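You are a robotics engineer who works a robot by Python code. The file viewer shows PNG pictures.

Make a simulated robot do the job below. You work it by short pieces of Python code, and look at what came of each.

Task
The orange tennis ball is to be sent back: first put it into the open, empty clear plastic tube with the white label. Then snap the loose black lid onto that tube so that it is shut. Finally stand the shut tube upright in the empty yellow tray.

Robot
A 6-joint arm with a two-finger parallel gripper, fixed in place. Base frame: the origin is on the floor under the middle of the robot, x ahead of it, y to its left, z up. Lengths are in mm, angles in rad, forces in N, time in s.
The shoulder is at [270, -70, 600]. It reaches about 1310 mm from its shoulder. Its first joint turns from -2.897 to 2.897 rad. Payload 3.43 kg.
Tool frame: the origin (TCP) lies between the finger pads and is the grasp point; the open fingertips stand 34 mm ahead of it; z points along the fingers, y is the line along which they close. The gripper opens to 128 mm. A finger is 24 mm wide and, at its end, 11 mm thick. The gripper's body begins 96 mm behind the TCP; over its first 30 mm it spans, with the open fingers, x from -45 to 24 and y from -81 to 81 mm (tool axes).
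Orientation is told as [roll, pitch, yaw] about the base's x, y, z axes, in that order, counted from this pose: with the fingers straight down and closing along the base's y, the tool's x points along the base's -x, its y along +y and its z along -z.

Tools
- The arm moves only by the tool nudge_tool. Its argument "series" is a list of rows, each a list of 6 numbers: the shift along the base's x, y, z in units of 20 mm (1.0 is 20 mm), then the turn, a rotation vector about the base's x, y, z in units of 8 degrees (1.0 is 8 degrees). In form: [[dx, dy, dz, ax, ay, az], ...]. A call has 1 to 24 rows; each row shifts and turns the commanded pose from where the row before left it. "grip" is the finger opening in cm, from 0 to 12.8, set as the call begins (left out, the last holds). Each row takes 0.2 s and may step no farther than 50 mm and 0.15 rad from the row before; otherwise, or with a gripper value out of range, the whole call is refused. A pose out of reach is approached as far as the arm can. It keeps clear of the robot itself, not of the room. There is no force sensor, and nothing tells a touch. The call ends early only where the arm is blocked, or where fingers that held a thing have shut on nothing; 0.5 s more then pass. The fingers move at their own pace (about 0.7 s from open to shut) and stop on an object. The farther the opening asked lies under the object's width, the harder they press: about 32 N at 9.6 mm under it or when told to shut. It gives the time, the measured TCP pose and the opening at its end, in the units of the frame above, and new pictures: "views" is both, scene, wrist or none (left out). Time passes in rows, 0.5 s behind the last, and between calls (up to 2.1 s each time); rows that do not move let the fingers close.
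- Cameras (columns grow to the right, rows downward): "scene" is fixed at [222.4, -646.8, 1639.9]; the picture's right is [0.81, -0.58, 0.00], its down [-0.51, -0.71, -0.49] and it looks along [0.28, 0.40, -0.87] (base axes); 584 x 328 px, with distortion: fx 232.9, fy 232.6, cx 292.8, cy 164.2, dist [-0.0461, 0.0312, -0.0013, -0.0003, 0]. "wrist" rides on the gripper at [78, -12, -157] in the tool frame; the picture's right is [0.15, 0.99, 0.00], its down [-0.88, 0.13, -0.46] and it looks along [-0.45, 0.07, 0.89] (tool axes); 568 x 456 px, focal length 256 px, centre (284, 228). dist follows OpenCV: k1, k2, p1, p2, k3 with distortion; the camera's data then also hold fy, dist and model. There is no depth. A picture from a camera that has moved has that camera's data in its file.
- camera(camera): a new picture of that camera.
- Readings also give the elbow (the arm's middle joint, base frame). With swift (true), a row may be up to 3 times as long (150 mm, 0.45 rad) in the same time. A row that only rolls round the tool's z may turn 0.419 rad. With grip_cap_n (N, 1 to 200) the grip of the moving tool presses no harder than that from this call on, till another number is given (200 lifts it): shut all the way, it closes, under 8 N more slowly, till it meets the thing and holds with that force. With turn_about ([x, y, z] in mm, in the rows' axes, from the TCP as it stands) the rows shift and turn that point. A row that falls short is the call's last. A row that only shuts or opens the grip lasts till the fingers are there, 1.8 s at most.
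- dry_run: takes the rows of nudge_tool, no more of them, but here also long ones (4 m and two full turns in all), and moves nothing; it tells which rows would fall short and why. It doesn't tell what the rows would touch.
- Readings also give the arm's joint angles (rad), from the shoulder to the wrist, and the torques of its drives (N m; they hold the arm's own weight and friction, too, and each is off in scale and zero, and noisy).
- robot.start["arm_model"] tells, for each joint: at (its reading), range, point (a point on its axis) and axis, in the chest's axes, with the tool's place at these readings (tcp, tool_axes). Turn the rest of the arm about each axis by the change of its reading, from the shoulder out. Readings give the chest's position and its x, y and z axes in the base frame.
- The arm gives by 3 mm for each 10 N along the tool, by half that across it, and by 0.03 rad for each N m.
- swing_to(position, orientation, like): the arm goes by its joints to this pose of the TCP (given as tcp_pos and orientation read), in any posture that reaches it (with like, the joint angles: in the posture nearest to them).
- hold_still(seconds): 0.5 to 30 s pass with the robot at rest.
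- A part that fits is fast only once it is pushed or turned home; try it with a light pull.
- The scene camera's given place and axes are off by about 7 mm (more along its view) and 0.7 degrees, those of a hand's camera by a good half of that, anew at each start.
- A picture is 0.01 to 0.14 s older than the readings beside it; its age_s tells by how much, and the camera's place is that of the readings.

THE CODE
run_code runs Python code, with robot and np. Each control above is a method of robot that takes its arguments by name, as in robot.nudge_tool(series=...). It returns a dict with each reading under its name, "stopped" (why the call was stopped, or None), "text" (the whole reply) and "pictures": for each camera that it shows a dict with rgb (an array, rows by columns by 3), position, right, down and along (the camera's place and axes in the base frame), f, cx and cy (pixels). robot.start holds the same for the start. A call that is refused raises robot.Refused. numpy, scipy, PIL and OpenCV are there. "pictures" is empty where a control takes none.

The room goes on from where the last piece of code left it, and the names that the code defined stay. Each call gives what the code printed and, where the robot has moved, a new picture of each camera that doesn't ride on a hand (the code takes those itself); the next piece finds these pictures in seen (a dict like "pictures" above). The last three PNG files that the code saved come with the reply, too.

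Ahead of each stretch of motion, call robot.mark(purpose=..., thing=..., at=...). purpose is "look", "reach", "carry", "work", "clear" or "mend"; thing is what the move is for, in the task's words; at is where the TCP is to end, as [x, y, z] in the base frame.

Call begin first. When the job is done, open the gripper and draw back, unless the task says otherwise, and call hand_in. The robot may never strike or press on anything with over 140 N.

Request:
begin()

```text
The code runs in /workdir/runs/start0.
time: 0.0
tcp_pos: [987.6, 5.2, 925.4]
orientation: [0.0, 0.002, 0.0]
finger_gap: 127.9
joint angles: [-0.105, 0.342, 0.0, 1.204, 0.0, 1.593, 0.105]
joint torques: [-1.61, -41.84, 2.93, -12.92, -0.16, -0.01, -0.02]
elbow: [501.5, -46.1, 1124.2]
chest position: [270.8, 0.1, 598.1]
chest axes: [[1.0, 0.0, -0.0019], [0.0, 1.0, 0.0005], [0.0019, -0.0005, 1.0]]
at 0 s; pictures: scene
```

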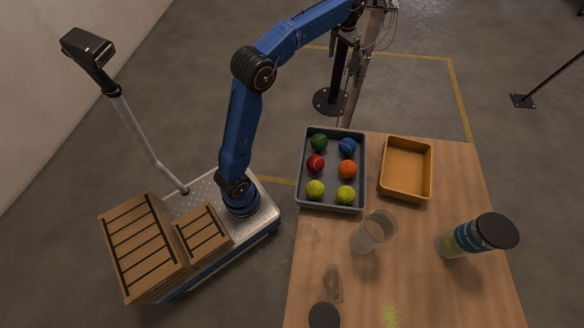

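```python
import numpy as np, cv2
from PIL import Image
print({k:(v if k not in('pictures',) else list(v.keys())) for k,v in robot.start.items()})
s=robot.camera(camera='scene'); w=robot.camera(camera='wrist')
S0=s['pictures']['scene'];W0=w['pictures']['wrist']
print({k:v for k,v in S0.items() if k!='rgb'})
print({k:v for k,v in W0.items() if k!='rgb'})
Image.fromarray(S0['rgb']).resize((1752,984),Image.LANCZOS).save('s.png')
Image.fromarray(W0['rgb']).resize((1136,912),Image.LANCZOS).save('w.png')
```

```text
{'stopped': None, 'text': 'time: 0.0\ntcp_pos: [987.6, 5.2, 925.4]\norientation: [0.0, 0.002, 0.0]\nfinger_gap: 127.9\njoint angles: [-0.105, 0.342, 0.0, 1.204, 0.0, 1.593, 0.105]\njoint torques: [-1.61, -41.84, 2.93, -12.92, -0.16, -0.01, -0.02]\nelbow: [501.5, -46.1, 1124.2]\nchest position: [270.8, 0.1, 598.1]\nchest axes: [[1.0, 0.0, -0.0019], [0.0, 1.0, 0.0005], [0.0019, -0.0005, 1.0]]', 'time': 0.0, 'tcp_pos': [987.6, 5.2, 925.4], 'orientation': [0.0, 0.002, 0.0], 'finger_gap': 127.9, 'joint angles': [-0.105, 0.342, 0.0, 1.204, 0.0, 1.593, 0.105], 'joint torques': [-1.61, -41.84, 2.93, -12.92, -0.16, -0.01, -0.02], 'elbow': [501.5, -46.1, 1124.2], 'chest position': [270.8, 0.1, 598.1], 'chest axes': [[1.0, 0.0, -0.0019], [0.0, 1.0, 0.0005], [0.0019, -0.0005, 1.0]], 'pictures': ['scene', 'wrist'], 'arm_model': {'at': [-0.10472, 0.34278, 0.0, 1.20445, -0.00017, 1.59331, 0.10472], 'range': [[-2.86234, 2.86234], [-1.46608, 2.05949], [0.0, 0.0], [0.03491, 2.56563], [-2.86234, 2.86234], [-2.00713, 2.00713], [-3.00197, 3.00197]], 'point': [[-0.8, -69.8, -163.2], [-1.2, -69.7, 1.8], [55.9, -63.6, 163.6], [231.2, -44.9, 526.2], [385.2, -28.7, 575.0], [714.8, 6.0, 583.5], [715.0, 6.0, 513.5]], 'axis': [[0.0019, -0.0005, -1.0], [-0.1046, 0.9945, -0.0007], [0.0, 0.0, 0.0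], [-0.1046, 0.9945, -0.0007], [0.9942, 0.1046, 0.0254], [-0.1046, 0.9945, -0.0008], [0.0029, -0.0005, -1.0]], 'slides': [False, False, False, False, False, False, False], 'tcp': [715.6, 5.9, 332.5], 'tool_axes': [[-1.0, 0.0, -0.0029], [0.0, 1.0, -0.0005], [0.0029, -0.0005, -1.0]]}}
{'position': array([ 222.4, -646.8, 1639.9]), 'right': array([ 0.8133, -0.5818,  0.    ]), 'down': array([-0.5083, -0.7106, -0.4866]), 'along': array([ 0.2831,  0.3958, -0.8736]), 'f': 232.9, 'cx': 292.8, 'cy': 164.2, 'fy': 232.6, 'dist': array([-0.0461,  0.0312, -0.0013, -0.0003,  0.    ]), 'model': 'radial', 'age_s': 0.114}
{'position': array([ 911.4,   -6.8, 1084.1]), 'right': array([-0.146 ,  0.9893,  0.0011]), 'down': array([0.8818, 0.1298, 0.4536]), 'along': array([ 0.4486,  0.0672, -0.8912]), 'f': 256.2, 'cx': 284.0, 'cy': 228.0, 'age_s': 0.046}
at 0 s; pictures: s.png, w.png
```

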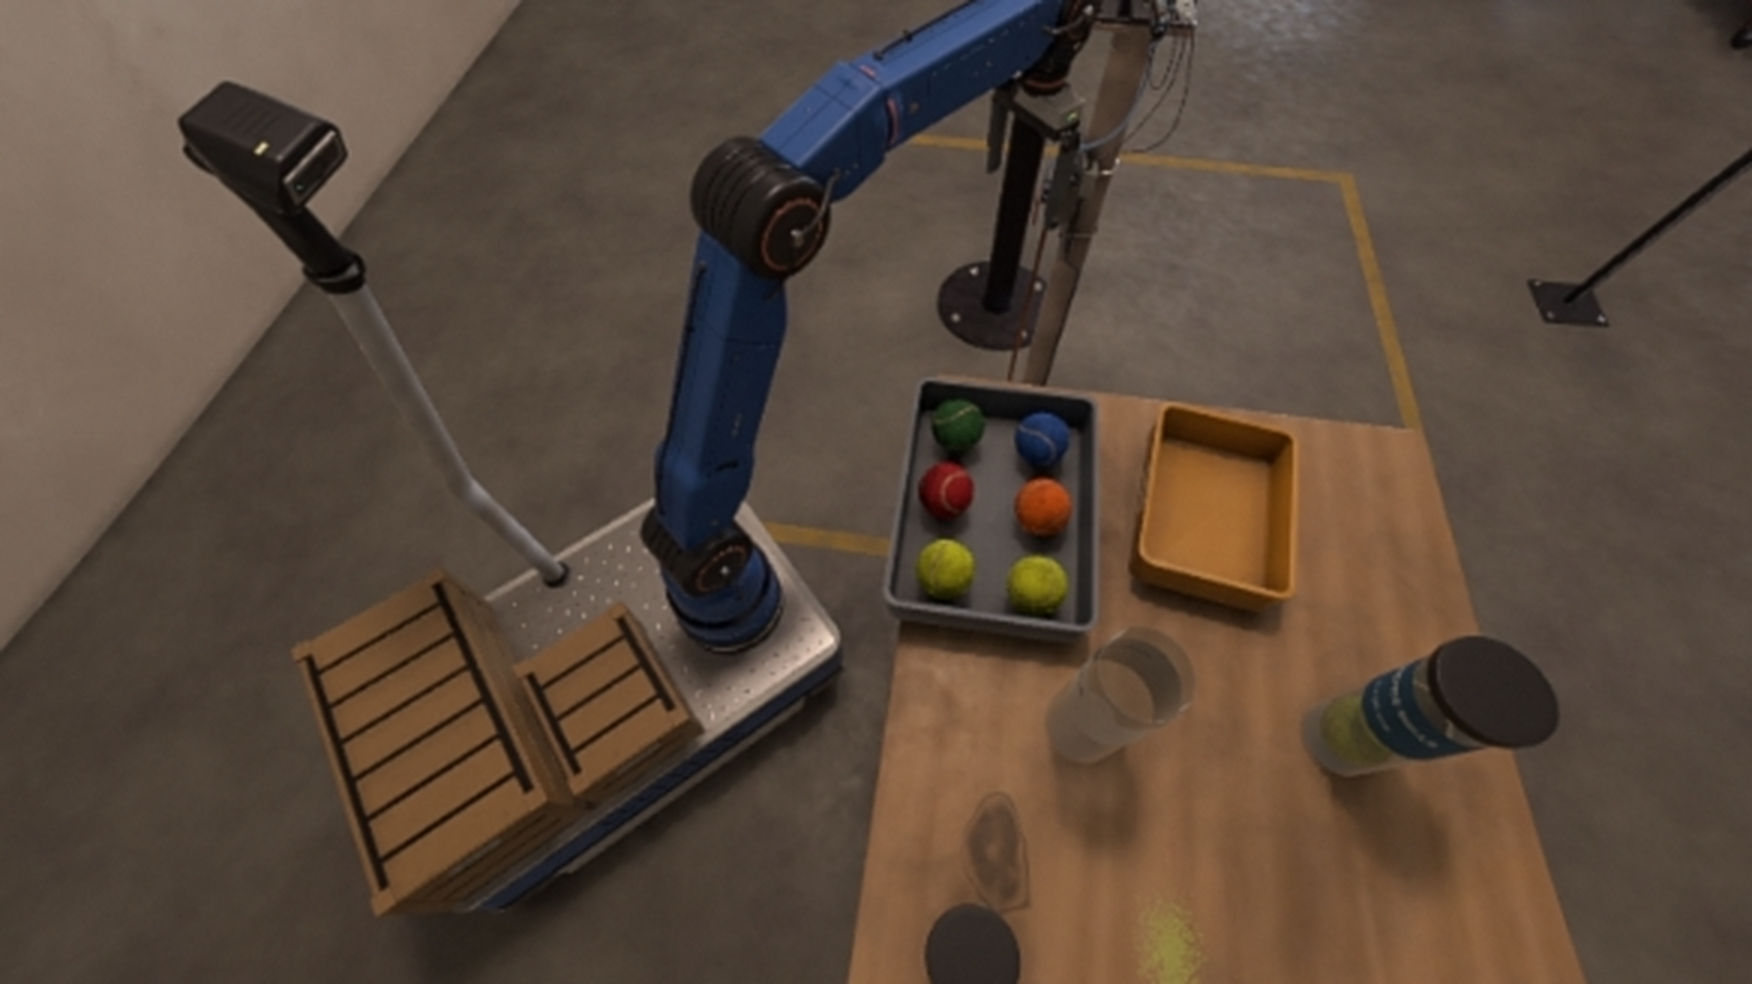

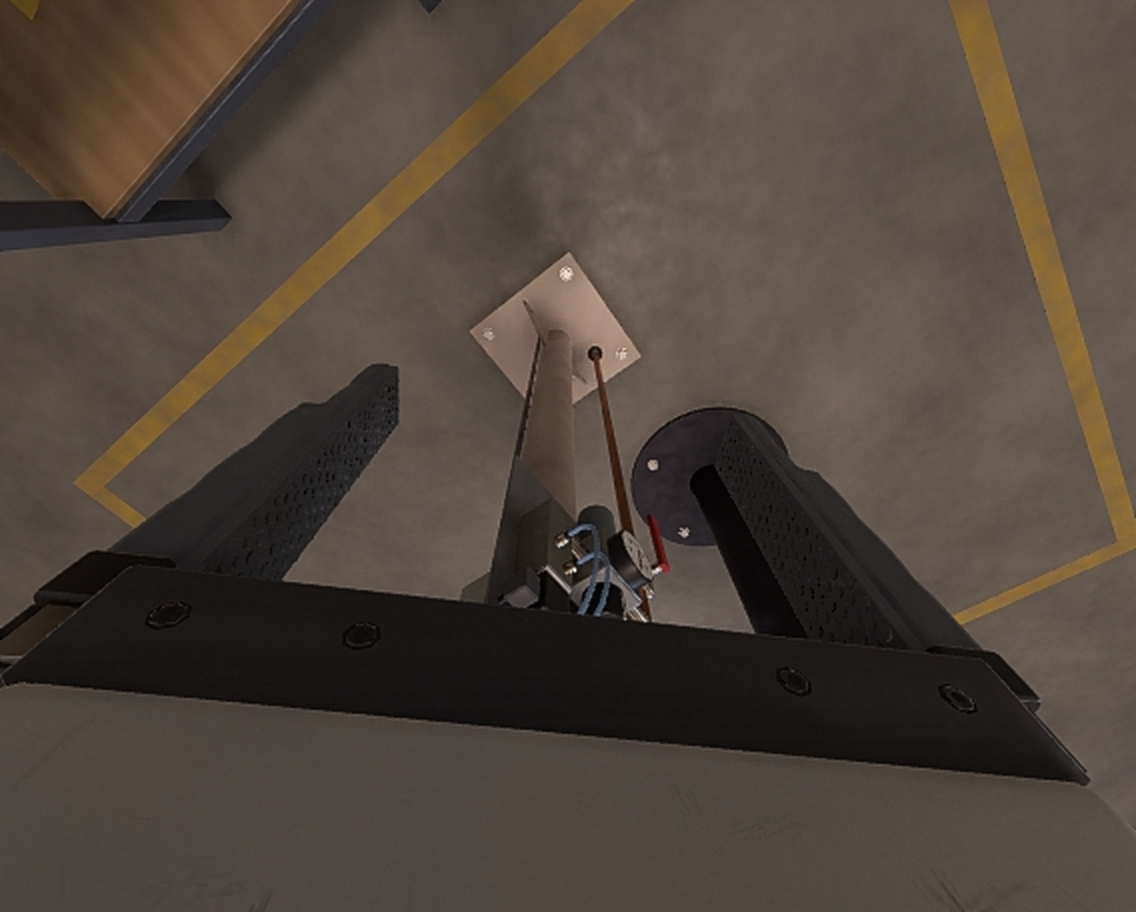

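```python
def ray(c,u,v):
    fy=c.get('fy',c['f'])
    if c.get('dist') is not None:
        K=np.array([[c['f'],0,c['cx']],[0,fy,c['cy']],[0,0,1]])
        x,y=cv2.undistortPoints(np.array([[[u,v]]],float),K,np.array(c['dist'],float))[0,0]
    else: x,y=(u-c['cx'])/c['f'],(v-c['cy'])/fy
    d=np.array(c['along'])+x*np.array(c['right'])+y*np.array(c['down'])
    return d/np.linalg.norm(d)
def onz(c,u,v,z):
    d=ray(c,u,v);p=np.array(c['position']);return p+d*(z-p[2])/d[2]
def proj(c,P):
    P=np.atleast_2d(P)-np.array(c['position'])
    z=P@c['along'];x=P@c['right']/z;y=P@c['down']/z
    if c.get('dist') is not None:
        k1,k2,p1,p2,k3=c['dist'];r=x*x+y*y;g=1+k1*r+k2*r*r+k3*r**3
        x,y=x*g+2*p1*x*y+p2*(r+2*x*x),y*g+p1*(r+2*y*y)+2*p2*x*y
    return np.stack([c['cx']+c['f']*x,c['cy']+c.get('fy',c['f'])*y],1)
def avg(cam,n=8):
    ps=[robot.camera(camera=cam)['pictures'][cam] for i in range(n)]
    c=dict(ps[-1]);c['rgb']=np.mean([p['rgb'].astype(float) for p in ps],0).round().astype(np.uint8);return c
def crop(c,x0,y0,x1,y1,k,name,curves=(),grid=10,gain=1):
    im=np.clip(c['rgb'][y0:y1,x0:x1].astype(float)*gain,0,255).astype(np.uint8)
    im=cv2.resize(im,None,fx=k,fy=k,interpolation=cv2.INTER_CUBIC)
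    f=lambda u,v:(int(round((u-x0+.5)*k-.5)),int(round((v-y0+.5)*k-.5)))
    if grid:
        for x in range((x0//grid+1)*grid,x1,grid):
            p=f(x,y0);cv2.line(im,(p[0],0),(p[0],8),(255,255,255));cv2.putText(im,str(x),(p[0]-12,20),0,.4,(255,255,255))
        for y in range((y0//grid+1)*grid,y1,grid):
            p=f(x0,y);cv2.line(im,(0,p[1]),(8,p[1]),(255,255,255));cv2.putText(im,str(y),(10,p[1]+4),0,.4,(255,255,255))
    cols=[(0,255,0),(255,0,255),(0,255,255),(255,255,0),(255,0,0)]
    for i,cu in enumerate(curves):
        for u,v in cu:
            if abs(u)<5000 and abs(v)<5000: cv2.circle(im,f(u,v),1,cols[i%5],-1)
    Image.fromarray(im).save(name)
S0=avg('scene',12)
print(robot.camera(camera='scene')['text'])
crop(S0,285,115,445,225,8,'a.png')
crop(S0,295,195,415,328,8,'b.png',gain=1.3)
crop(S0,420,195,540,280,10,'c.png',gain=1.3)
```

```text
taken
at 0 s; pictures: a.png, b.png, c.png
```

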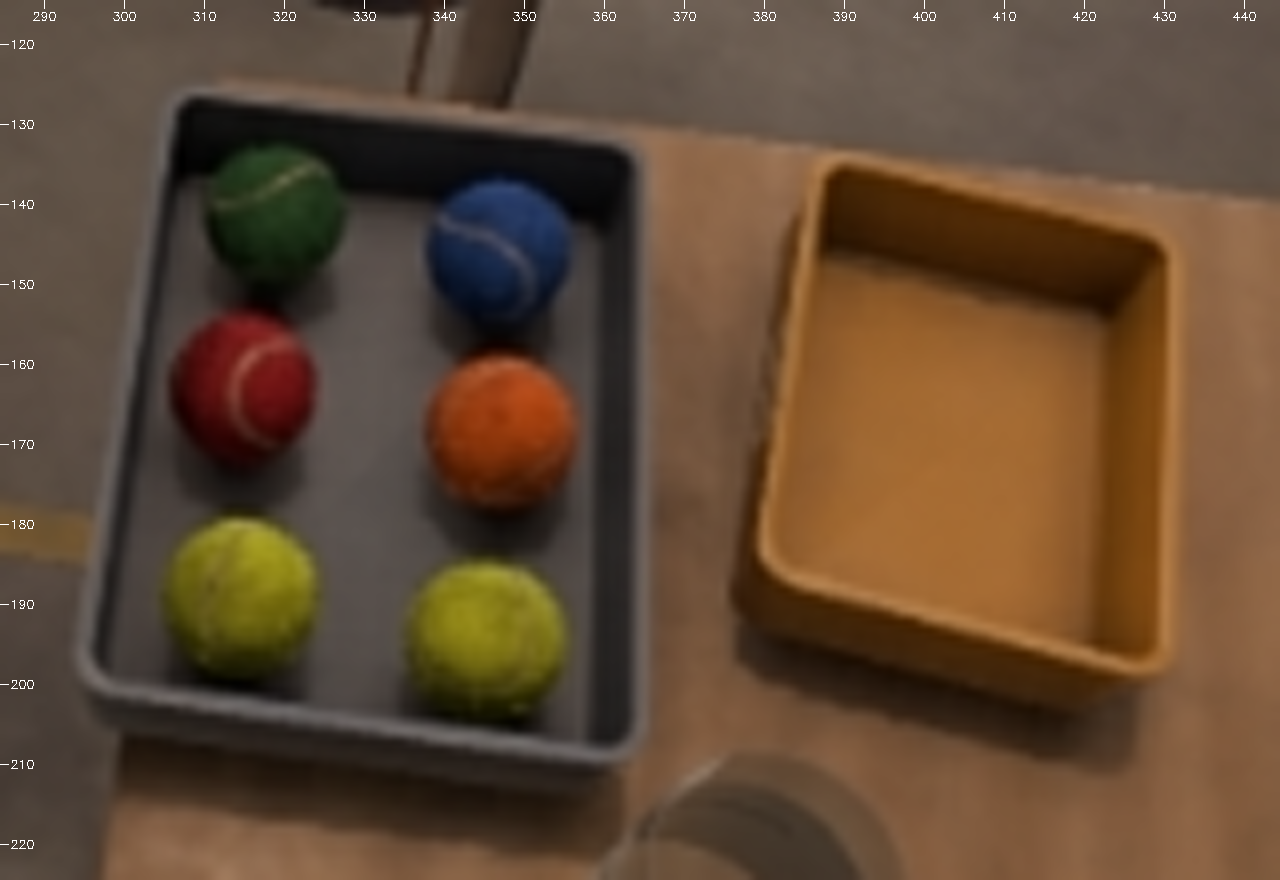

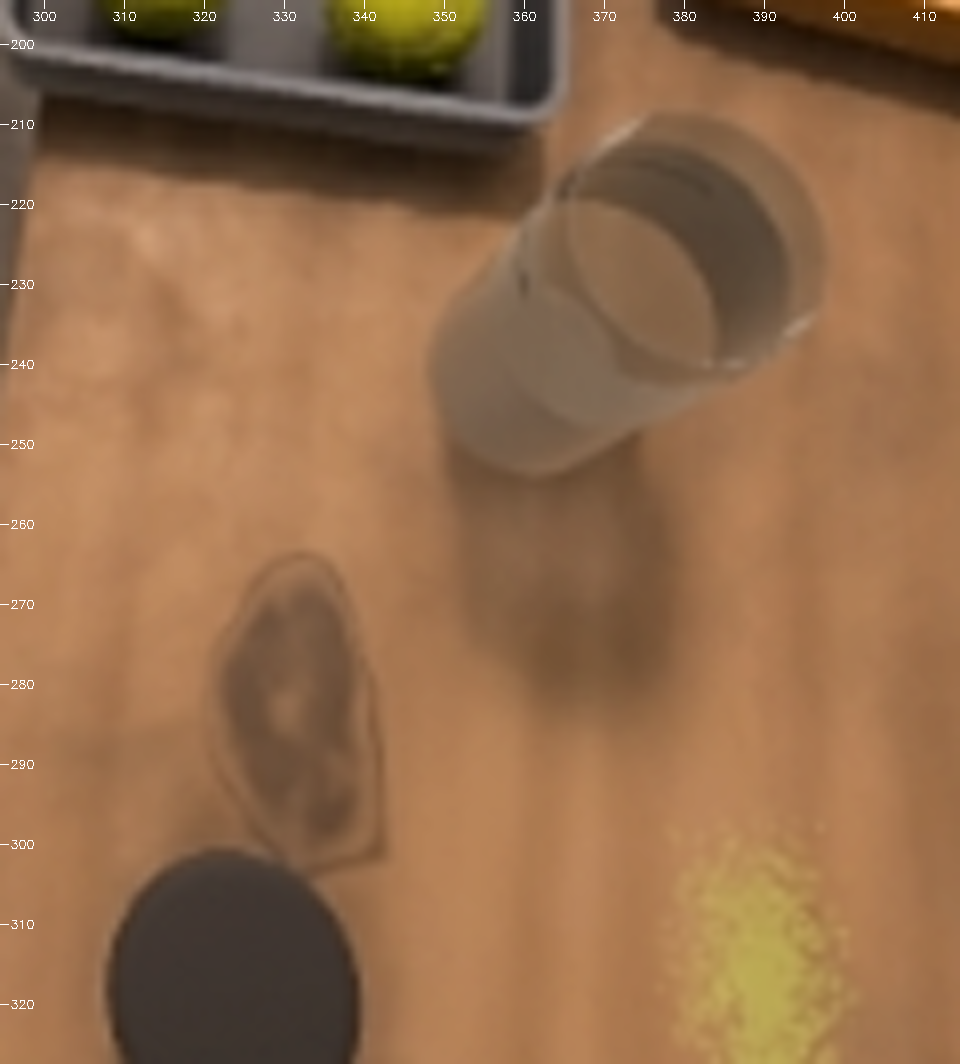

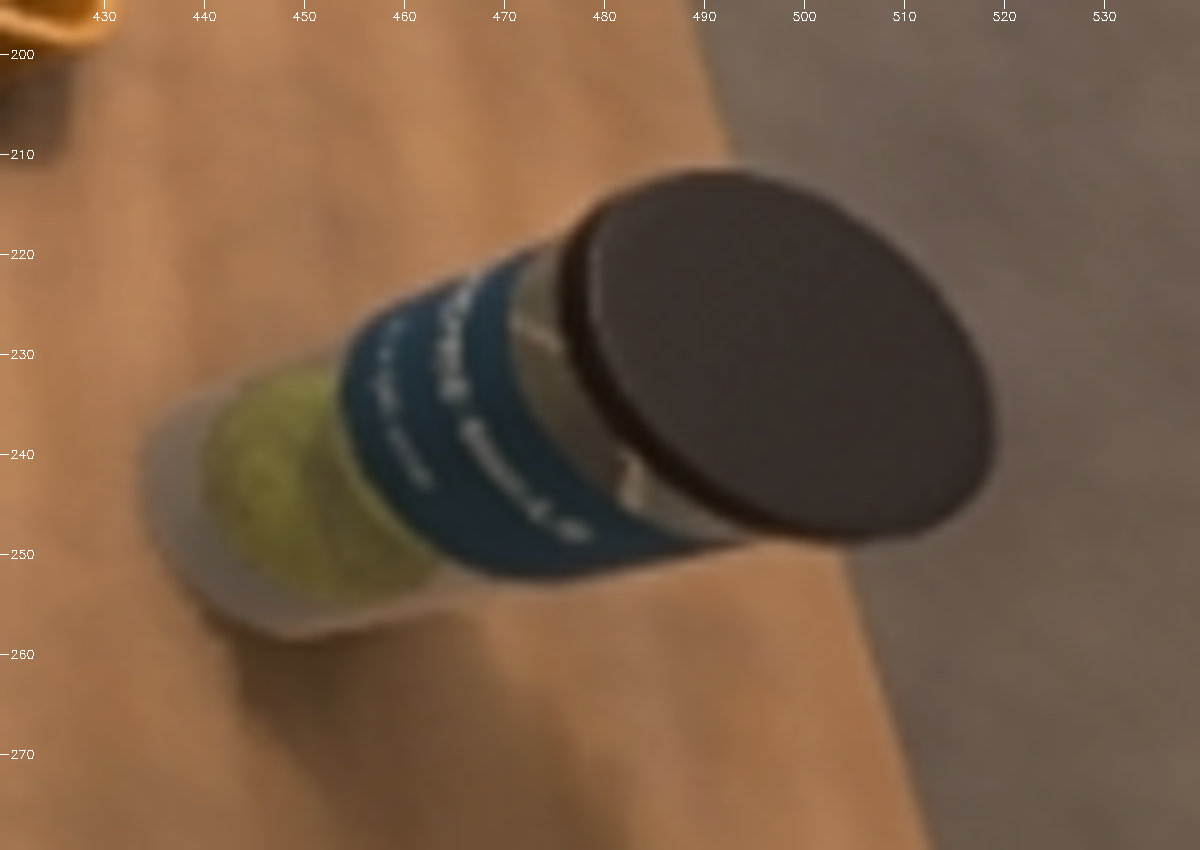

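```python
from scipy.optimize import least_squares
f=lambda x,y:(285+(x+.5)/8-.5,115+(y+.5)/8-.5)
balls={'or':[(427,432),(577,432),(502,352),(502,511)],'y1':[(165,598),(319,598),(242,517),(242,681)],'y2':[(406,638),(567,638),(487,559),(487,722)],'red':[(171,387),(317,387),(243,310),(243,464)],'bl':[(427,252),(572,252),(499,178),(499,326)]}
for k,p in balls.items():
    r=np.array([ray(S0,*f(*q)) for q in p])
    n=np.linalg.lstsq(r,np.ones(4),rcond=None)[0];c=1/np.linalg.norm(n);n*=c
    d=33.3/np.sqrt(1-c*c);print(k,d,S0['position']+d*n)
for z in (820,850,880):
    print(z,'tube base',onz(S0,360.5,241,z),'lid',onz(S0,323.6,318.5,z+10),'other',onz(S0,447,246,z),'tray',onz(S0,402,172,z))
    print(' table',[onz(S0,u,v,z).round() for u,v in[(311,124),(473,143),(528,327),(283,327)]])
    print(' lidD',np.linalg.norm(onz(S0,307.8,318,z+10)-onz(S0,339.5,319,z+10)))
print('post',onz(W0,277,167,0),onz(S0,332,101,0),onz(W0,355,238,0),onz(S0,522,101,0))
crop(S0,290,0,420,130,8,'a.png',gain=1.5)
print(proj(S0,[[987.6,5.2,925.4],[987.6,5.2+70,925.4-34],[987.6,5.2-70,925.4-34]]))
```

```text
or 830.9630701613158 [ 597.97424159 -447.62038275  925.91744202]
y1 790.177698763297 [ 460.80677315 -440.54480381  915.32992045]
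y2 799.1561395148673 [ 532.00555134 -514.60385442  915.11098449]
red 831.7746771971193 [ 523.39313275 -361.90060411  918.73110031]
bl 880.2468148264492 [ 660.3122872  -376.99105204  925.56785364]
820 tube base [ 501.19048686 -656.13883407  820.        ] lid [ 255.65893858 -756.18252374  830.        ] other [ 730.07627573 -843.40387285  820.        ] tray [ 821.67231558 -558.21043383  820.        ]
 table [array([ 674., -155.,  820.]), array([1182., -644.,  820.]), array([  727., -1113.,   820.]), array([ 146., -705.,  820.])]
 lidD 93.19647548321613
850 tube base [ 490.98959089 -655.79712774  850.        ] lid [ 254.42697395 -752.13081895  860.        ] other [ 711.5004881  -836.21017096  850.        ] tray [ 799.74504461 -561.45191083  850.        ]
 table [array([ 657., -173.,  850.]), array([1147., -644.,  850.]), array([  709., -1096.,   850.]), array([ 149., -702.,  850.])]
 lidD 89.74432797797274
880 tube base [ 480.78869492 -655.4554214   880.        ] lid [ 253.19500931 -748.07911415  890.        ] other [ 692.92470048 -829.01646906  880.        ] tray [ 777.81777364 -564.69338782  880.        ]
 table [array([ 641., -191.,  880.]), array([1112., -644.,  880.]), array([  690., -1079.,   880.]), array([ 151., -700.,  880.])]
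 lidD 86.29218047272963
post [1174.64512008    3.25212497    0.        ] [1459.8442859   440.35774883    0.        ] [1460.85295671  423.30439459    0.        ] [2955.96452183 -624.76837766    0.        ]
[[343.83126281  58.25604423]
 [333.1843914   56.85006227]
 [352.33507765  72.25749648]]
at 0 s; pictures: a.png
```

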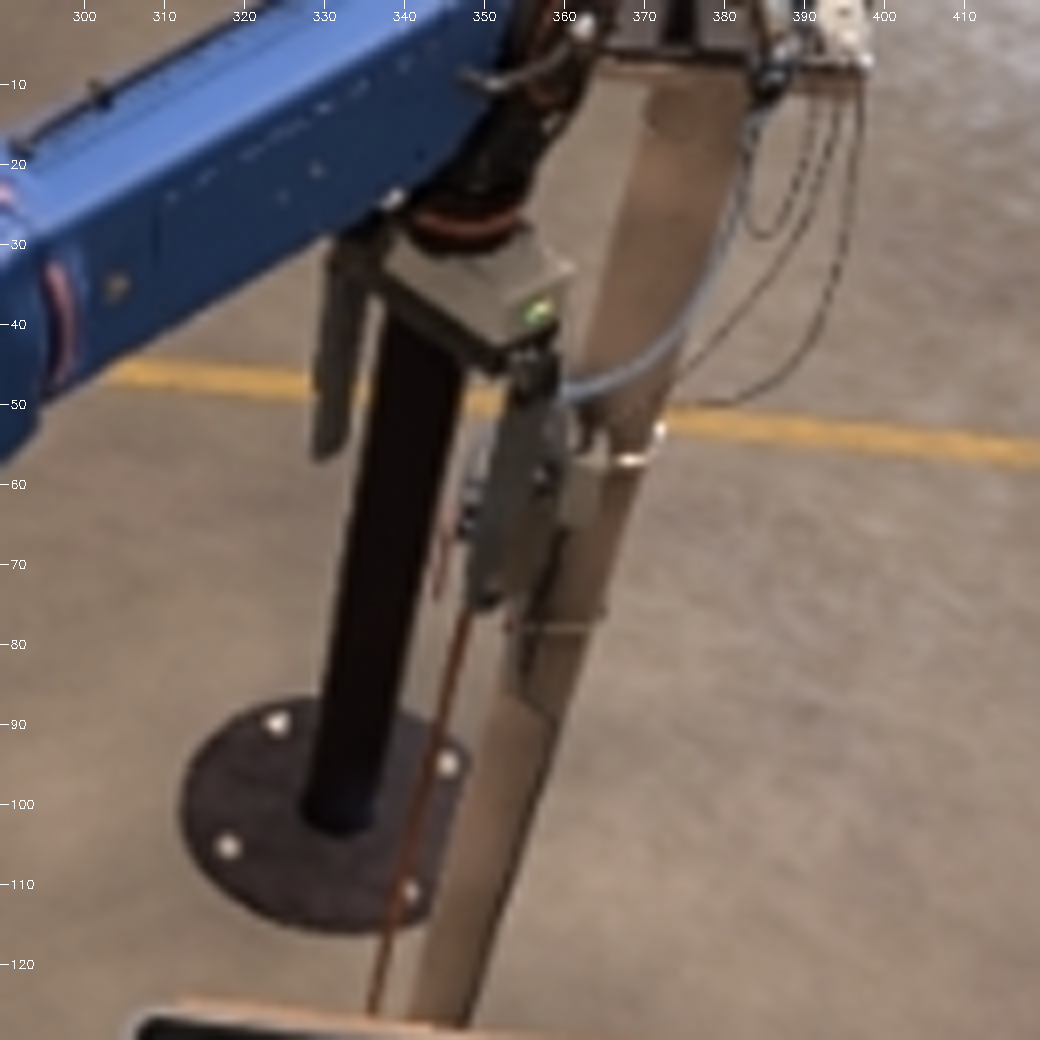

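```python
from scipy.spatial.transform import Rotation as Rot
def circ(x,y,z,r,n=90):
    a=np.linspace(0,2*np.pi,n,endpoint=False);return np.stack([x+r*np.cos(a),y+r*np.sin(a),z+0*a],1)
def rres(c,pts,x,y,z,r):
    return [np.hypot(*(onz(c,u,v,z)[:2]-[x,y]))-r for u,v in pts]
g=lambda x0,y0,k,P:[(x0+(x+.5)/k-.5,y0+(y+.5)/k-.5) for x,y in P]
top=g(295,195,8,[(680,112),(760,138),(810,195),(829,260),(805,328),(730,368),(640,335),(585,275),(566,205),(600,145)])
bot=g(295,195,8,[(428,365),(445,425),(485,462),(535,474),(440,320)])
r=least_squares(lambda p:rres(S0,top,p[0],p[1],p[2],p[3])+rres(S0,bot,p[0],p[1],880,p[3]),[480,-655,1030,40]);print(r.x,r.fun.round(1))
top2=g(420,195,10,[(720,170),(850,212),(950,305),(997,430),(950,518),(850,540),(720,505),(630,410),(590,290),(625,200)])
bot2=g(420,195,10,[(140,480),(165,555),(220,615),(295,638),(165,415)])
r=least_squares(lambda p:rres(S0,top2,p[0],p[1],p[2],p[3])+rres(S0,bot2,p[0],p[1],880,p[4]),[690,-830,1090,43,40]);print(r.x,r.fun.round(1))
print('grey rim',[onz(S0,u,v,930).round() for u,v in g(285,115,8,[(178,90),(645,145),(640,762),(78,688)])])
print('grey floor',[onz(S0,u,v,883).round() for u,v in g(285,115,8,[(600,225),(590,735)])])
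print('yel rim',[onz(S0,u,v,940).round() for u,v in g(285,115,8,[(820,152),(1178,240),(1165,680),(757,570)])])
print('yel floor',[onz(S0,u,v,883).round() for u,v in g(285,115,8,[(1105,315),(1095,650)])])
def pose(r): return np.array(r['tcp_pos'],float),Rot.from_euler('xyz',r['orientation'])
CMD=[np.array(robot.start['tcp_pos'],float),Rot.from_euler('xyz',robot.start['orientation'])]
def rows_for(ctrl,yaw=None,n=12,R1=None):
    # Bezier path from the commanded pose through control points, eased
    from math import comb
    P=np.array([CMD[0]]+list(ctrl),float);m=len(P)-1
    t=np.linspace(0,1,400);B=sum(comb(m,i)*(t**i*(1-t)**(m-i))[:,None]*P[i] for i in range(m+1))
    L=np.r_[0,np.cumsum(np.linalg.norm(np.diff(B,axis=0),axis=1))]+t*1e-9
    u=np.linspace(0,1,n+1);s=u*u*(3-2*u)
    X=np.stack([np.interp(s*L[-1],L,B[:,i]) for i in range(3)],1)
    if R1 is None: R1=CMD[1] if yaw is None else Rot.from_euler('z',yaw,degrees=True)
    rv=(R1*CMD[1].inv()).as_rotvec()
    return np.c_[np.diff(X,axis=0)/20,np.diff(s)[:,None]*rv/np.radians(8)].tolist(),P[-1],R1
LOG=[]
def go(ctrl,yaw=None,n=12,R1=None,**k):
    rows,p,R=rows_for(ctrl,yaw,n,R1)
    r=robot.nudge_tool(series=rows,**k);CMD[0],CMD[1]=p,R;LOG.append(r)
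    print(r['text']);print('stopped',r['stopped'],'cmd',p);return r
rows,_,_=rows_for([[880,-90,1110],[598,-440,1085]],-68,20)
print(np.linalg.norm(np.array(rows)[:,:3],axis=1).max()*20)
print((CMD[0]+np.cumsum(np.array(rows)[:,:3]*20,0)).round())
print(robot.dry_run(series=rows)['text'])
```

```text
[ 478.62372191 -654.52946018 1089.6096646    38.09169812] [ 0.3  0.3 -0.3  0.  -0.3  0.5 -1.3 -0.1  1.9 -0.  -0.8  0.3  0.6  0.2
 -1.2]
[ 690.72590121 -825.6771504  1092.47737045   43.80193382   37.74414511] [ 0.3  1.1  0.6 -0.3 -1.7 -1.4  2.3  0.5 -0.8 -0.5 -0.4 -0.4  1.   0.4
 -0.7]
grey rim [array([ 595., -219.,  930.]), array([ 755., -374.,  930.]), array([ 541., -592.,  930.]), array([ 378., -437.,  930.])]
grey floor [array([ 738., -378.,  883.]), array([ 553., -567.,  883.])]
yel rim [array([ 812., -428.,  940.]), array([ 911., -559.,  940.]), array([ 732., -693.,  940.]), array([ 633., -562.,  940.])]
yel floor [array([ 902., -559.,  883.]), array([ 760., -669.,  883.])]
47.52878763834449
[[ 985.    3.  929.]
 [ 979.   -2.  939.]
 [ 969.  -12.  954.]
 [ 954.  -26.  973.]
 [ 936.  -45.  993.]
 [ 913.  -69. 1013.]
 [ 888.  -96. 1031.]
 [ 860. -127. 1047.]
 [ 830. -161. 1060.]
 [ 800. -196. 1070.]
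 [ 770. -232. 1078.]
 [ 740. -267. 1083.]
 [ 711. -301. 1086.]
 [ 685. -333. 1088.]
 [ 661. -363. 1088.]
 [ 640. -389. 1088.]
 [ 622. -410. 1087.]
 [ 609. -426. 1086.]
 [ 601. -436. 1085.]
 [ 598. -440. 1085.]]
every row is in reach
at 0 s; pictures: scene
```

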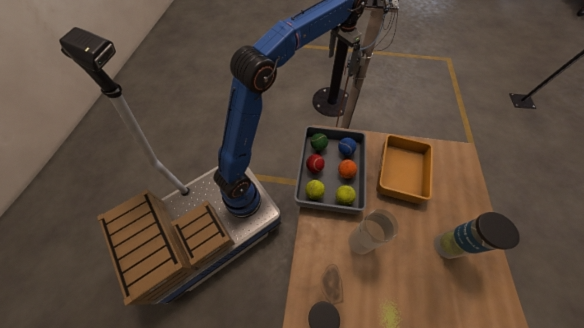

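```python
W0=avg('wrist',6);r0=robot.start
robot.mark(purpose='reach',thing='orange tennis ball',at=[598,-448,942])
r1=go([[880,-90,1120],[598,-446,1060]],-68,20,grip=8.4)
W1=avg('wrist',8)
print({k:v for k,v in W1.items() if k!='rgb'})
crop(W1,0,0,568,456,2,'w.png',grid=50,gain=1.2)
```

```text
time: 5.2
tcp_pos: [598.0, -445.5, 1061.6]
orientation: [-0.002, 0.0, -1.182]
finger_gap: 83.8
joint angles: [0.852, -0.028, 0.0, 1.395, -0.002, 1.773, 0.33]
joint torques: [-1.57, -20.13, 2.95, -12.15, -0.19, 0.05, -0.03]
elbow: [288.6, -93.5, 1172.5]
joints allow a turn about the tool's z of: [2.618, -3.316]
chest position: [270.2, -1.2, 599.2]
chest axes: [[1.0, 0.0, -0.0014], [0.0, 1.0, 0.0014], [0.0014, -0.0014, 1.0]]
stopped None cmd [ 598. -446. 1060.]
{'position': array([ 558.3, -378.2, 1220.2]), 'right': array([ 0.8587,  0.5123, -0.0021]), 'down': array([ 0.4569, -0.7639,  0.4558]), 'along': array([ 0.2319, -0.3923, -0.8902]), 'f': 256.2, 'cx': 284.0, 'cy': 228.0, 'age_s': 0.035}
at 5 s; pictures: scene, w.png
```

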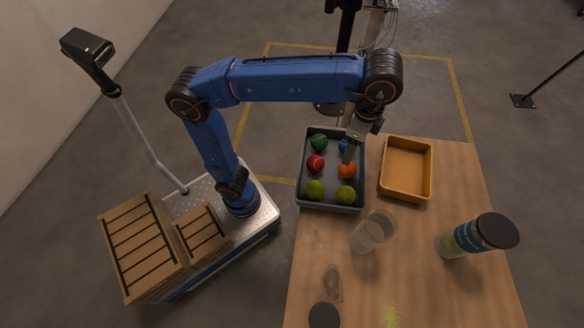

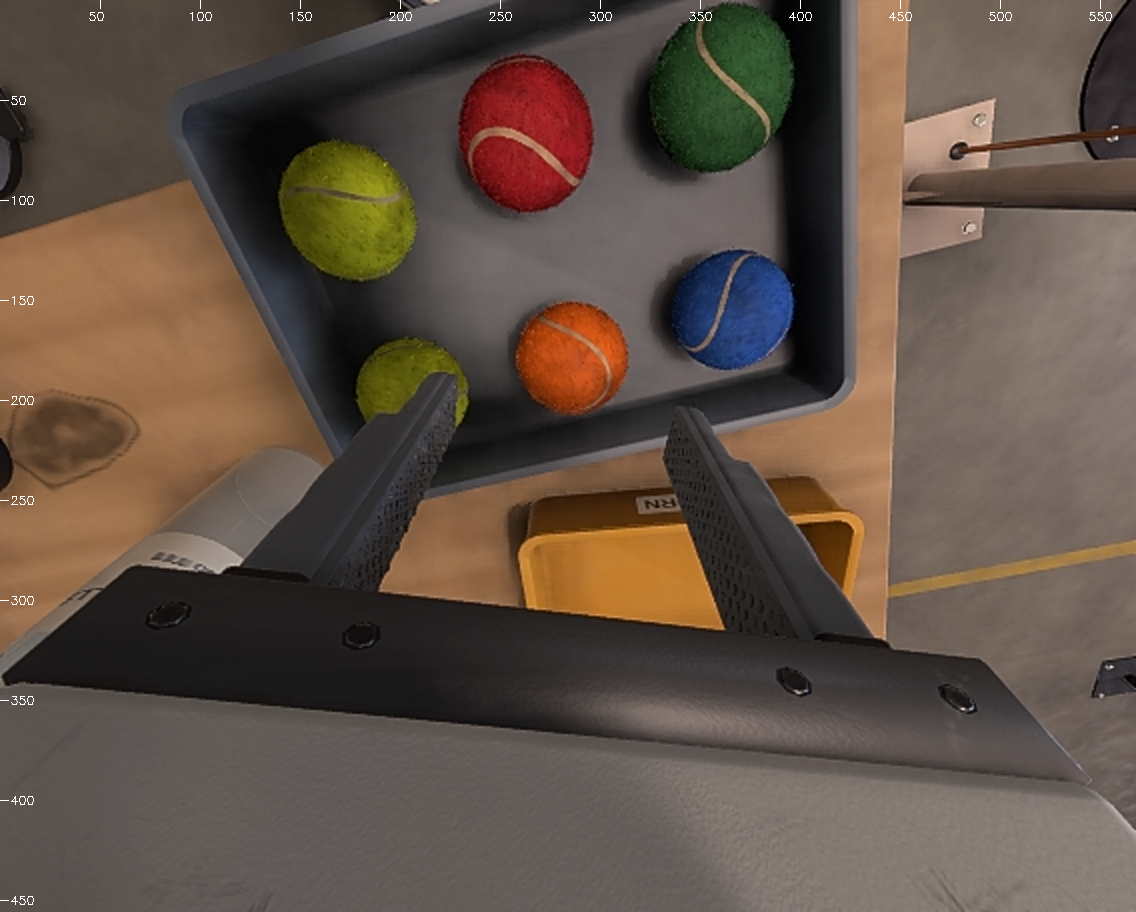

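```python
from scipy.ndimage import map_coordinates, gaussian_filter
def edges_radial(c,cu,cv,r0,r1,angs,sig=0.7):
    im=np.stack([gaussian_filter(c['rgb'][...,i].astype(float),sig) for i in range(3)],-1);out=[]
    for a in np.radians(angs):
        rr=np.arange(r0,r1,.1);u=cu+rr*np.cos(a);v=cv+rr*np.sin(a)
        p=np.stack([map_coordinates(im[...,i],[v,u],order=3) for i in range(3)],1)
        d=np.linalg.norm(np.gradient(p,axis=0),axis=1);i=d.argmax();out.append((u[i],v[i]))
    return np.array(out)
def cone(c,pts):
    r=np.array([ray(c,*q) for q in pts]);m=np.ones(len(r),bool)
    for it in range(4):
        n=np.linalg.lstsq(r[m],np.ones(m.sum()),rcond=None)[0];cc=1/np.linalg.norm(n);n*=cc
        e=np.abs(np.arccos(r@n)-np.arccos(cc));m=e<=max(np.percentile(e,75),1e-3)
    return n,np.sqrt(1-cc*cc)
def tri(L):
    A=sum(np.eye(3)-np.outer(d,d) for p,d in L);b=sum((np.eye(3)-np.outer(d,d))@p for p,d in L)
    X=np.linalg.solve(A,b);return X,[np.linalg.norm(np.cross(X-p,d)) for p,d in L]
B={'or':((285.5,178.5,28),(347.3,168.5)),'y1':((173.5,105,34),(314.8,189.5)),'red':((263,66.5,36),(315,163)),'bl':((366,154.5,30),(347,146)),'gr':((360.5,43,38),(319,141.5))}
BD={}
for k,(a,b) in B.items():
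    nw,sw=cone(W1,edges_radial(W1,a[0],a[1],a[2]-7,a[2]+7,range(0,360,15)))
    ns,ss=cone(S0,edges_radial(S0,b[0],b[1],7,12,range(0,360,15),.4))
    X,e=tri([(W1['position'],nw),(S0['position'],ns)]);BD[k]=(nw,sw,ns,ss)
    print(k,X.round(1),np.round(e,1),'R',np.linalg.norm(X-W1['position'])*sw,np.linalg.norm(X-S0['position'])*ss,'bysize',(W1['position']+nw*33.3/sw).round(1))
RT0=np.diag([-1.,1,-1])
def tool(r):
    p,R=pose(r);return p,R.as_matrix()@RT0
def fingers(r,gap=None):
    p,R=tool(r);gap=gap or r['finger_gap'];o=[]
    for s in(-1,1):
        for x in(-12,12):
            o+=[[x,s*gap/2,z] for z in np.linspace(-60,34,30)]
        o+=[[x,s*gap/2,34] for x in np.linspace(-12,12,12)]
    return p+np.array(o)@R.T
crop(W1,170,130,410,300,5,'w.png',[proj(W1,fingers(r1))],gain=1.6)
p,R=tool(r1);print(R.T@(W1['position']-p),R.T@W1['right'],R.T@W1['down'],R.T@W1['along'])
p,R=tool(r0);print(R.T@(W0['position']-p))
S1=avg('scene',8);crop(S1,320,90,410,190,10,'s.png',[proj(S1,fingers(r1))],gain=1.6)
```

```text
or [ 600.6 -449.1  925.9] [3.6 3.6] R 32.072589937730434 32.43327052803114 bysize [ 605.2 -453.9  915.5]
y1 [ 460.1 -443.9  917.6] [3.4 3.4] R 33.15854154323864 33.255149264259686 bysize [ 461.8 -446.8  916.2]
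red [ 524.5 -364.9  918.1] [3.7 3.7] R 33.230780371310125 32.76257171448668 bysize [ 526.6 -367.9  917.1]
bl [ 660.7 -380.   930.4] [3.8 3.8] R 31.39355625137397 32.36222020788334 bysize [ 670.2 -382.2  914. ]
gr [ 596.3 -299.5  913.5] [4. 4.] R 33.90363431388894 33.34448178204472 bysize [ 597.7 -304.2  918.4]
[  77.32640424  -11.54247051 -158.57723223] [1.48553433e-01 9.88814064e-01 1.22373436e-04] [-0.8800864   0.13231259 -0.45606554] [-0.45092854  0.06766158  0.89006646]
[  76.51724739  -12.         -158.5472827 ]
at 5 s; pictures: w.png, s.png
```

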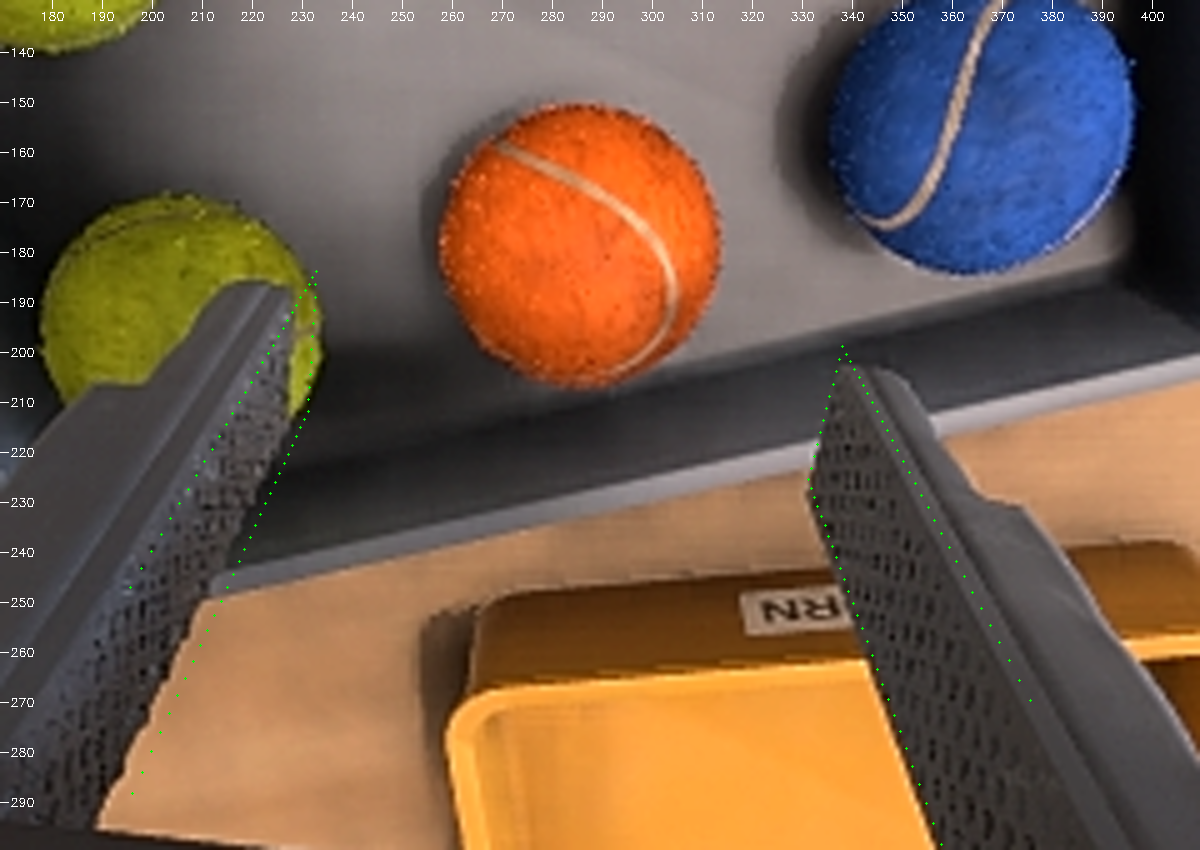

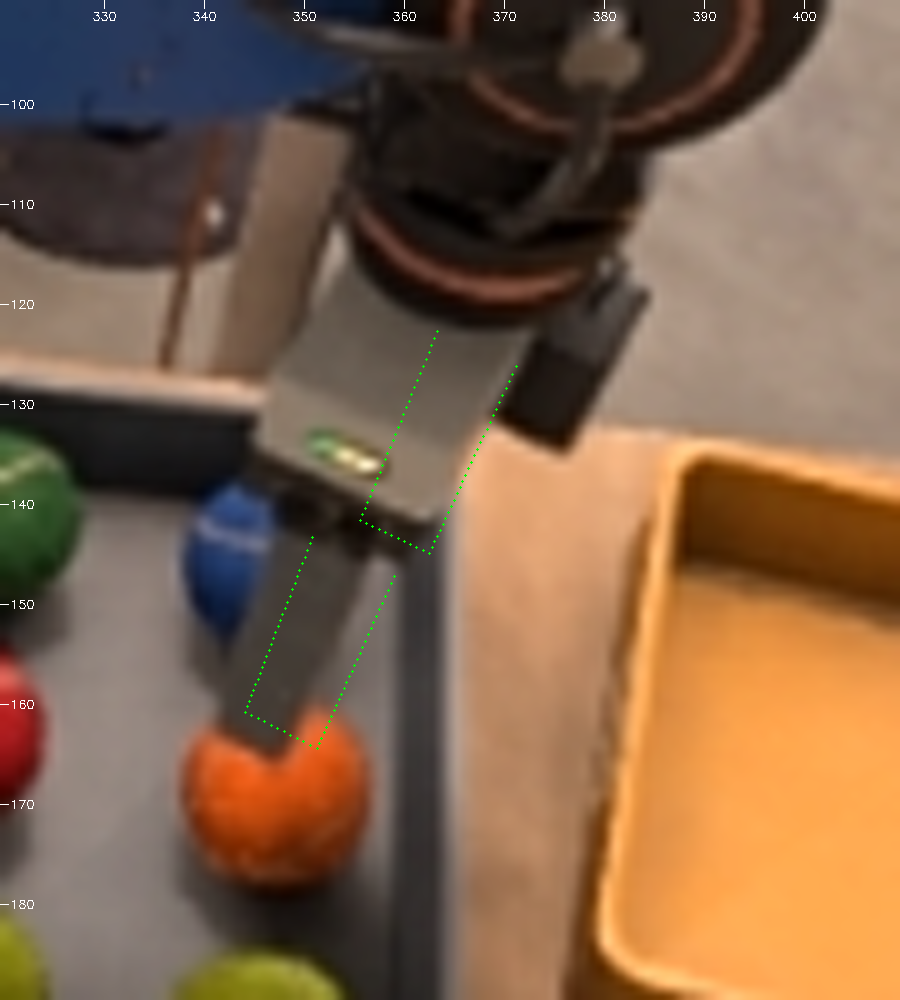

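```python
robot.mark(purpose='reach',thing='orange tennis ball',at=[605.5,-451,938])
r2=go([[605.5,-451,1010],[605.5,-451,937]],-72,8)
W2=avg('wrist',6)
crop(W2,0,0,568,456,2,'w.png',[proj(W2,fingers(r2))],grid=50,gain=1.2)
u,v=proj(W2,[605,-453,916])[0]
n2,s2=cone(W2,edges_radial(W2,u,v,36,54,list(range(60,125,8))+list(range(200,345,8))))
print(u,v,W2['position']+n2*33.3/s2)
X,e=tri([(W1['position'],BD['or'][0]),(W2['position'],n2)]);print(X,e)
A=np.c_[BD['or'][0]/BD['or'][1]-n2/s2];Rb=np.linalg.lstsq(A,W2['position']-W1['position'],rcond=None)[0][0];print(Rb,W2['position']+n2*Rb/s2)
```

```text
time: 7.5
tcp_pos: [606.6, -450.2, 940.6]
orientation: [0.0, 0.002, -1.257]
finger_gap: 83.8
joint angles: [0.846, -0.049, 0.0, 1.67, 0.0, 1.52, 0.412]
joint torques: [-1.66, -20.03, 3.22, -12.77, -0.1, 0.05, -0.14]
elbow: [283.1, -83.7, 1173.0]
joints allow a turn about the tool's z of: [2.443, -3.316]
chest position: [270.2, -1.2, 599.2]
chest axes: [[1.0, 0.0, -0.0014], [0.0, 1.0, 0.0015], [0.0014, -0.0015, 1.0]]
stopped None cmd [ 605.5 -451.   937. ]
281.8126257068483 213.8261554095177 [ 603.99400484 -452.86166204  918.35279963]
[ 604.81702981 -453.85146581  915.79188253] [np.float64(0.35322136010422955), np.float64(0.35322136010408045)]
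32.52277982877409 [ 603.22392658 -451.16107485  922.53875344]
at 7 s; pictures: scene, w.png
```

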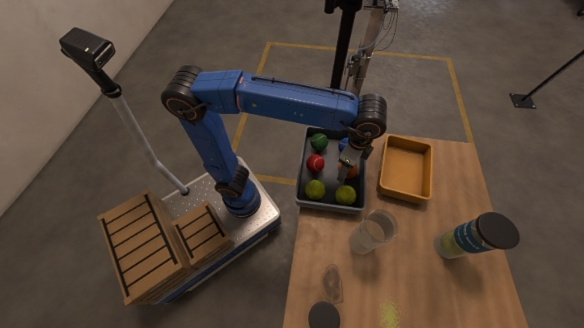

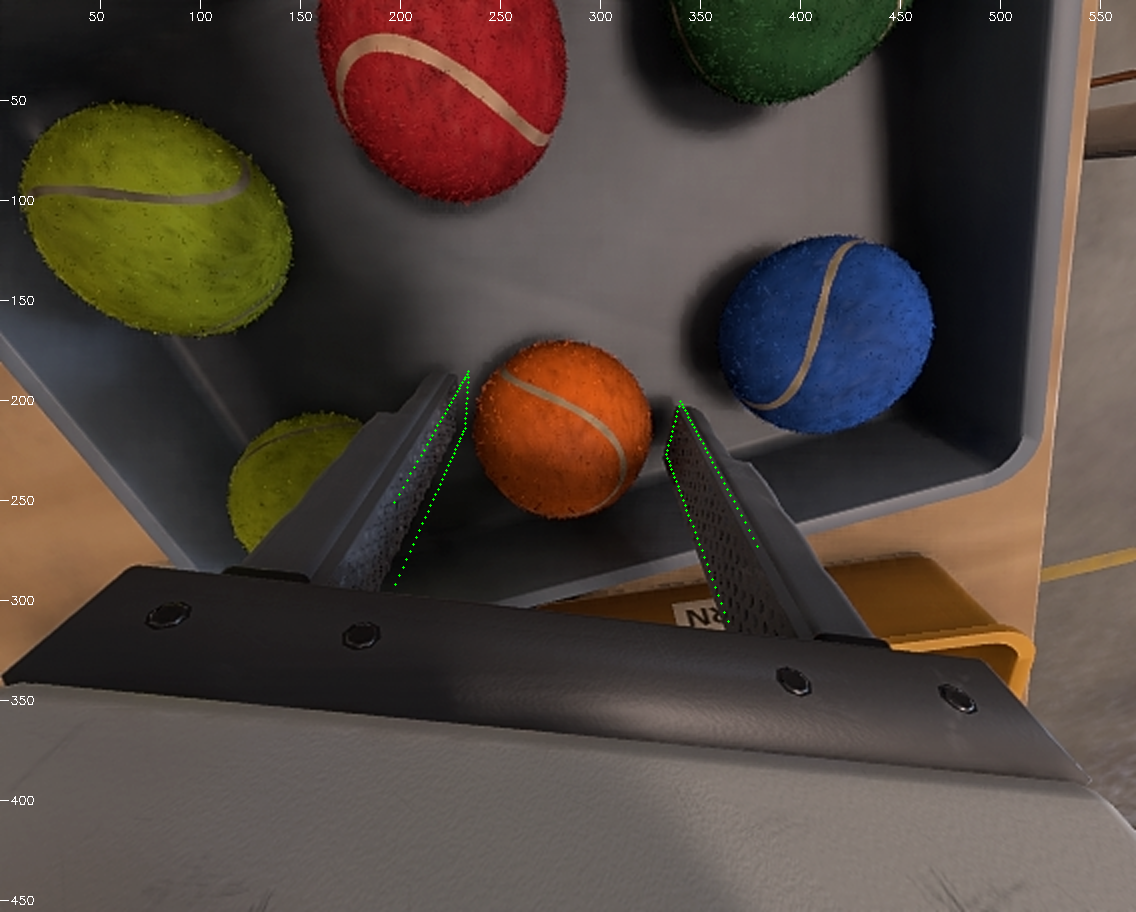

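```python
r3=robot.nudge_tool(series=[[0]*6],grip=5.0,grip_cap_n=18);print(r3['text'])
W3=avg('wrist',6)
n3,s3=cone(W3,edges_radial(W3,283,214,36,54,list(range(60,125,8))+list(range(215,335,8))))
p,R=tool(r3);print('ball in tool',R.T@(W3['position']+n3*33.3/s3-p))
crop(W3,170,130,410,300,5,'w.png',[proj(W3,fingers(r3))],gain=1.6)
ctrl=[[605.5,-451,1170],[595,-470,1215],[484.5,-659,1178]]
rows,_,_=rows_for(ctrl,-72,15)
print(np.linalg.norm(np.array(rows)[:,:3],axis=1).max()*20)
print((CMD[0]+np.cumsum(np.array(rows)[:,:3]*20,0)).round())
print(robot.dry_run(series=rows)['text'])
crop(W1,0,190,200,340,6,'a.png',[proj(W1,circ(484.5,-659,880,38)),proj(W1,circ(484.5,-659,980,38)),proj(W1,circ(484.5,-659,1050,38))],gain=1.3)
```

```text
time: 10.2
tcp_pos: [606.1, -450.5, 940.3]
orientation: [0.001, 0.004, -1.259]
finger_gap: 52.8
joint angles: [0.848, -0.049, 0.0, 1.67, 0.002, 1.52, 0.412]
joint torques: [-2.11, -20.09, 3.15, -13.36, -0.21, -0.04, 0.03]
elbow: [283.1, -83.7, 1173.0]
joints allow a turn about the tool's z of: [2.443, -3.316]
chest position: [270.2, -1.2, 599.2]
chest axes: [[1.0, 0.0, -0.0014], [0.0, 1.0, 0.0015], [0.0014, -0.0015, 1.0]]
ball in tool [-0.94874824 -7.19599443 20.36304113]
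43.53245517438641
[[ 605. -451.  943.]
 [ 605. -451.  958.]
 [ 605. -451.  983.]
 [ 605. -452. 1014.]
 [ 604. -454. 1051.]
 [ 601. -459. 1091.]
 [ 595. -470. 1133.]
 [ 582. -492. 1168.]
 [ 562. -526. 1185.]
 [ 542. -561. 1189.]
 [ 523. -593. 1188.]
 [ 507. -620. 1185.]
 [ 495. -641. 1181.]
 [ 487. -654. 1179.]
 [ 484. -659. 1178.]]
would fall short: row 8, 9, 10 (row 8: joint 5 at its end (1 is at the shoulder); short by 8.0 mm and 0.0 rad; no clear posture reaches the last pose from here; it does with the tool turned by [-0.244, -0.471, 0.0] rad about the base axes)
at 10 s; pictures: scene, w.png, a.png
```

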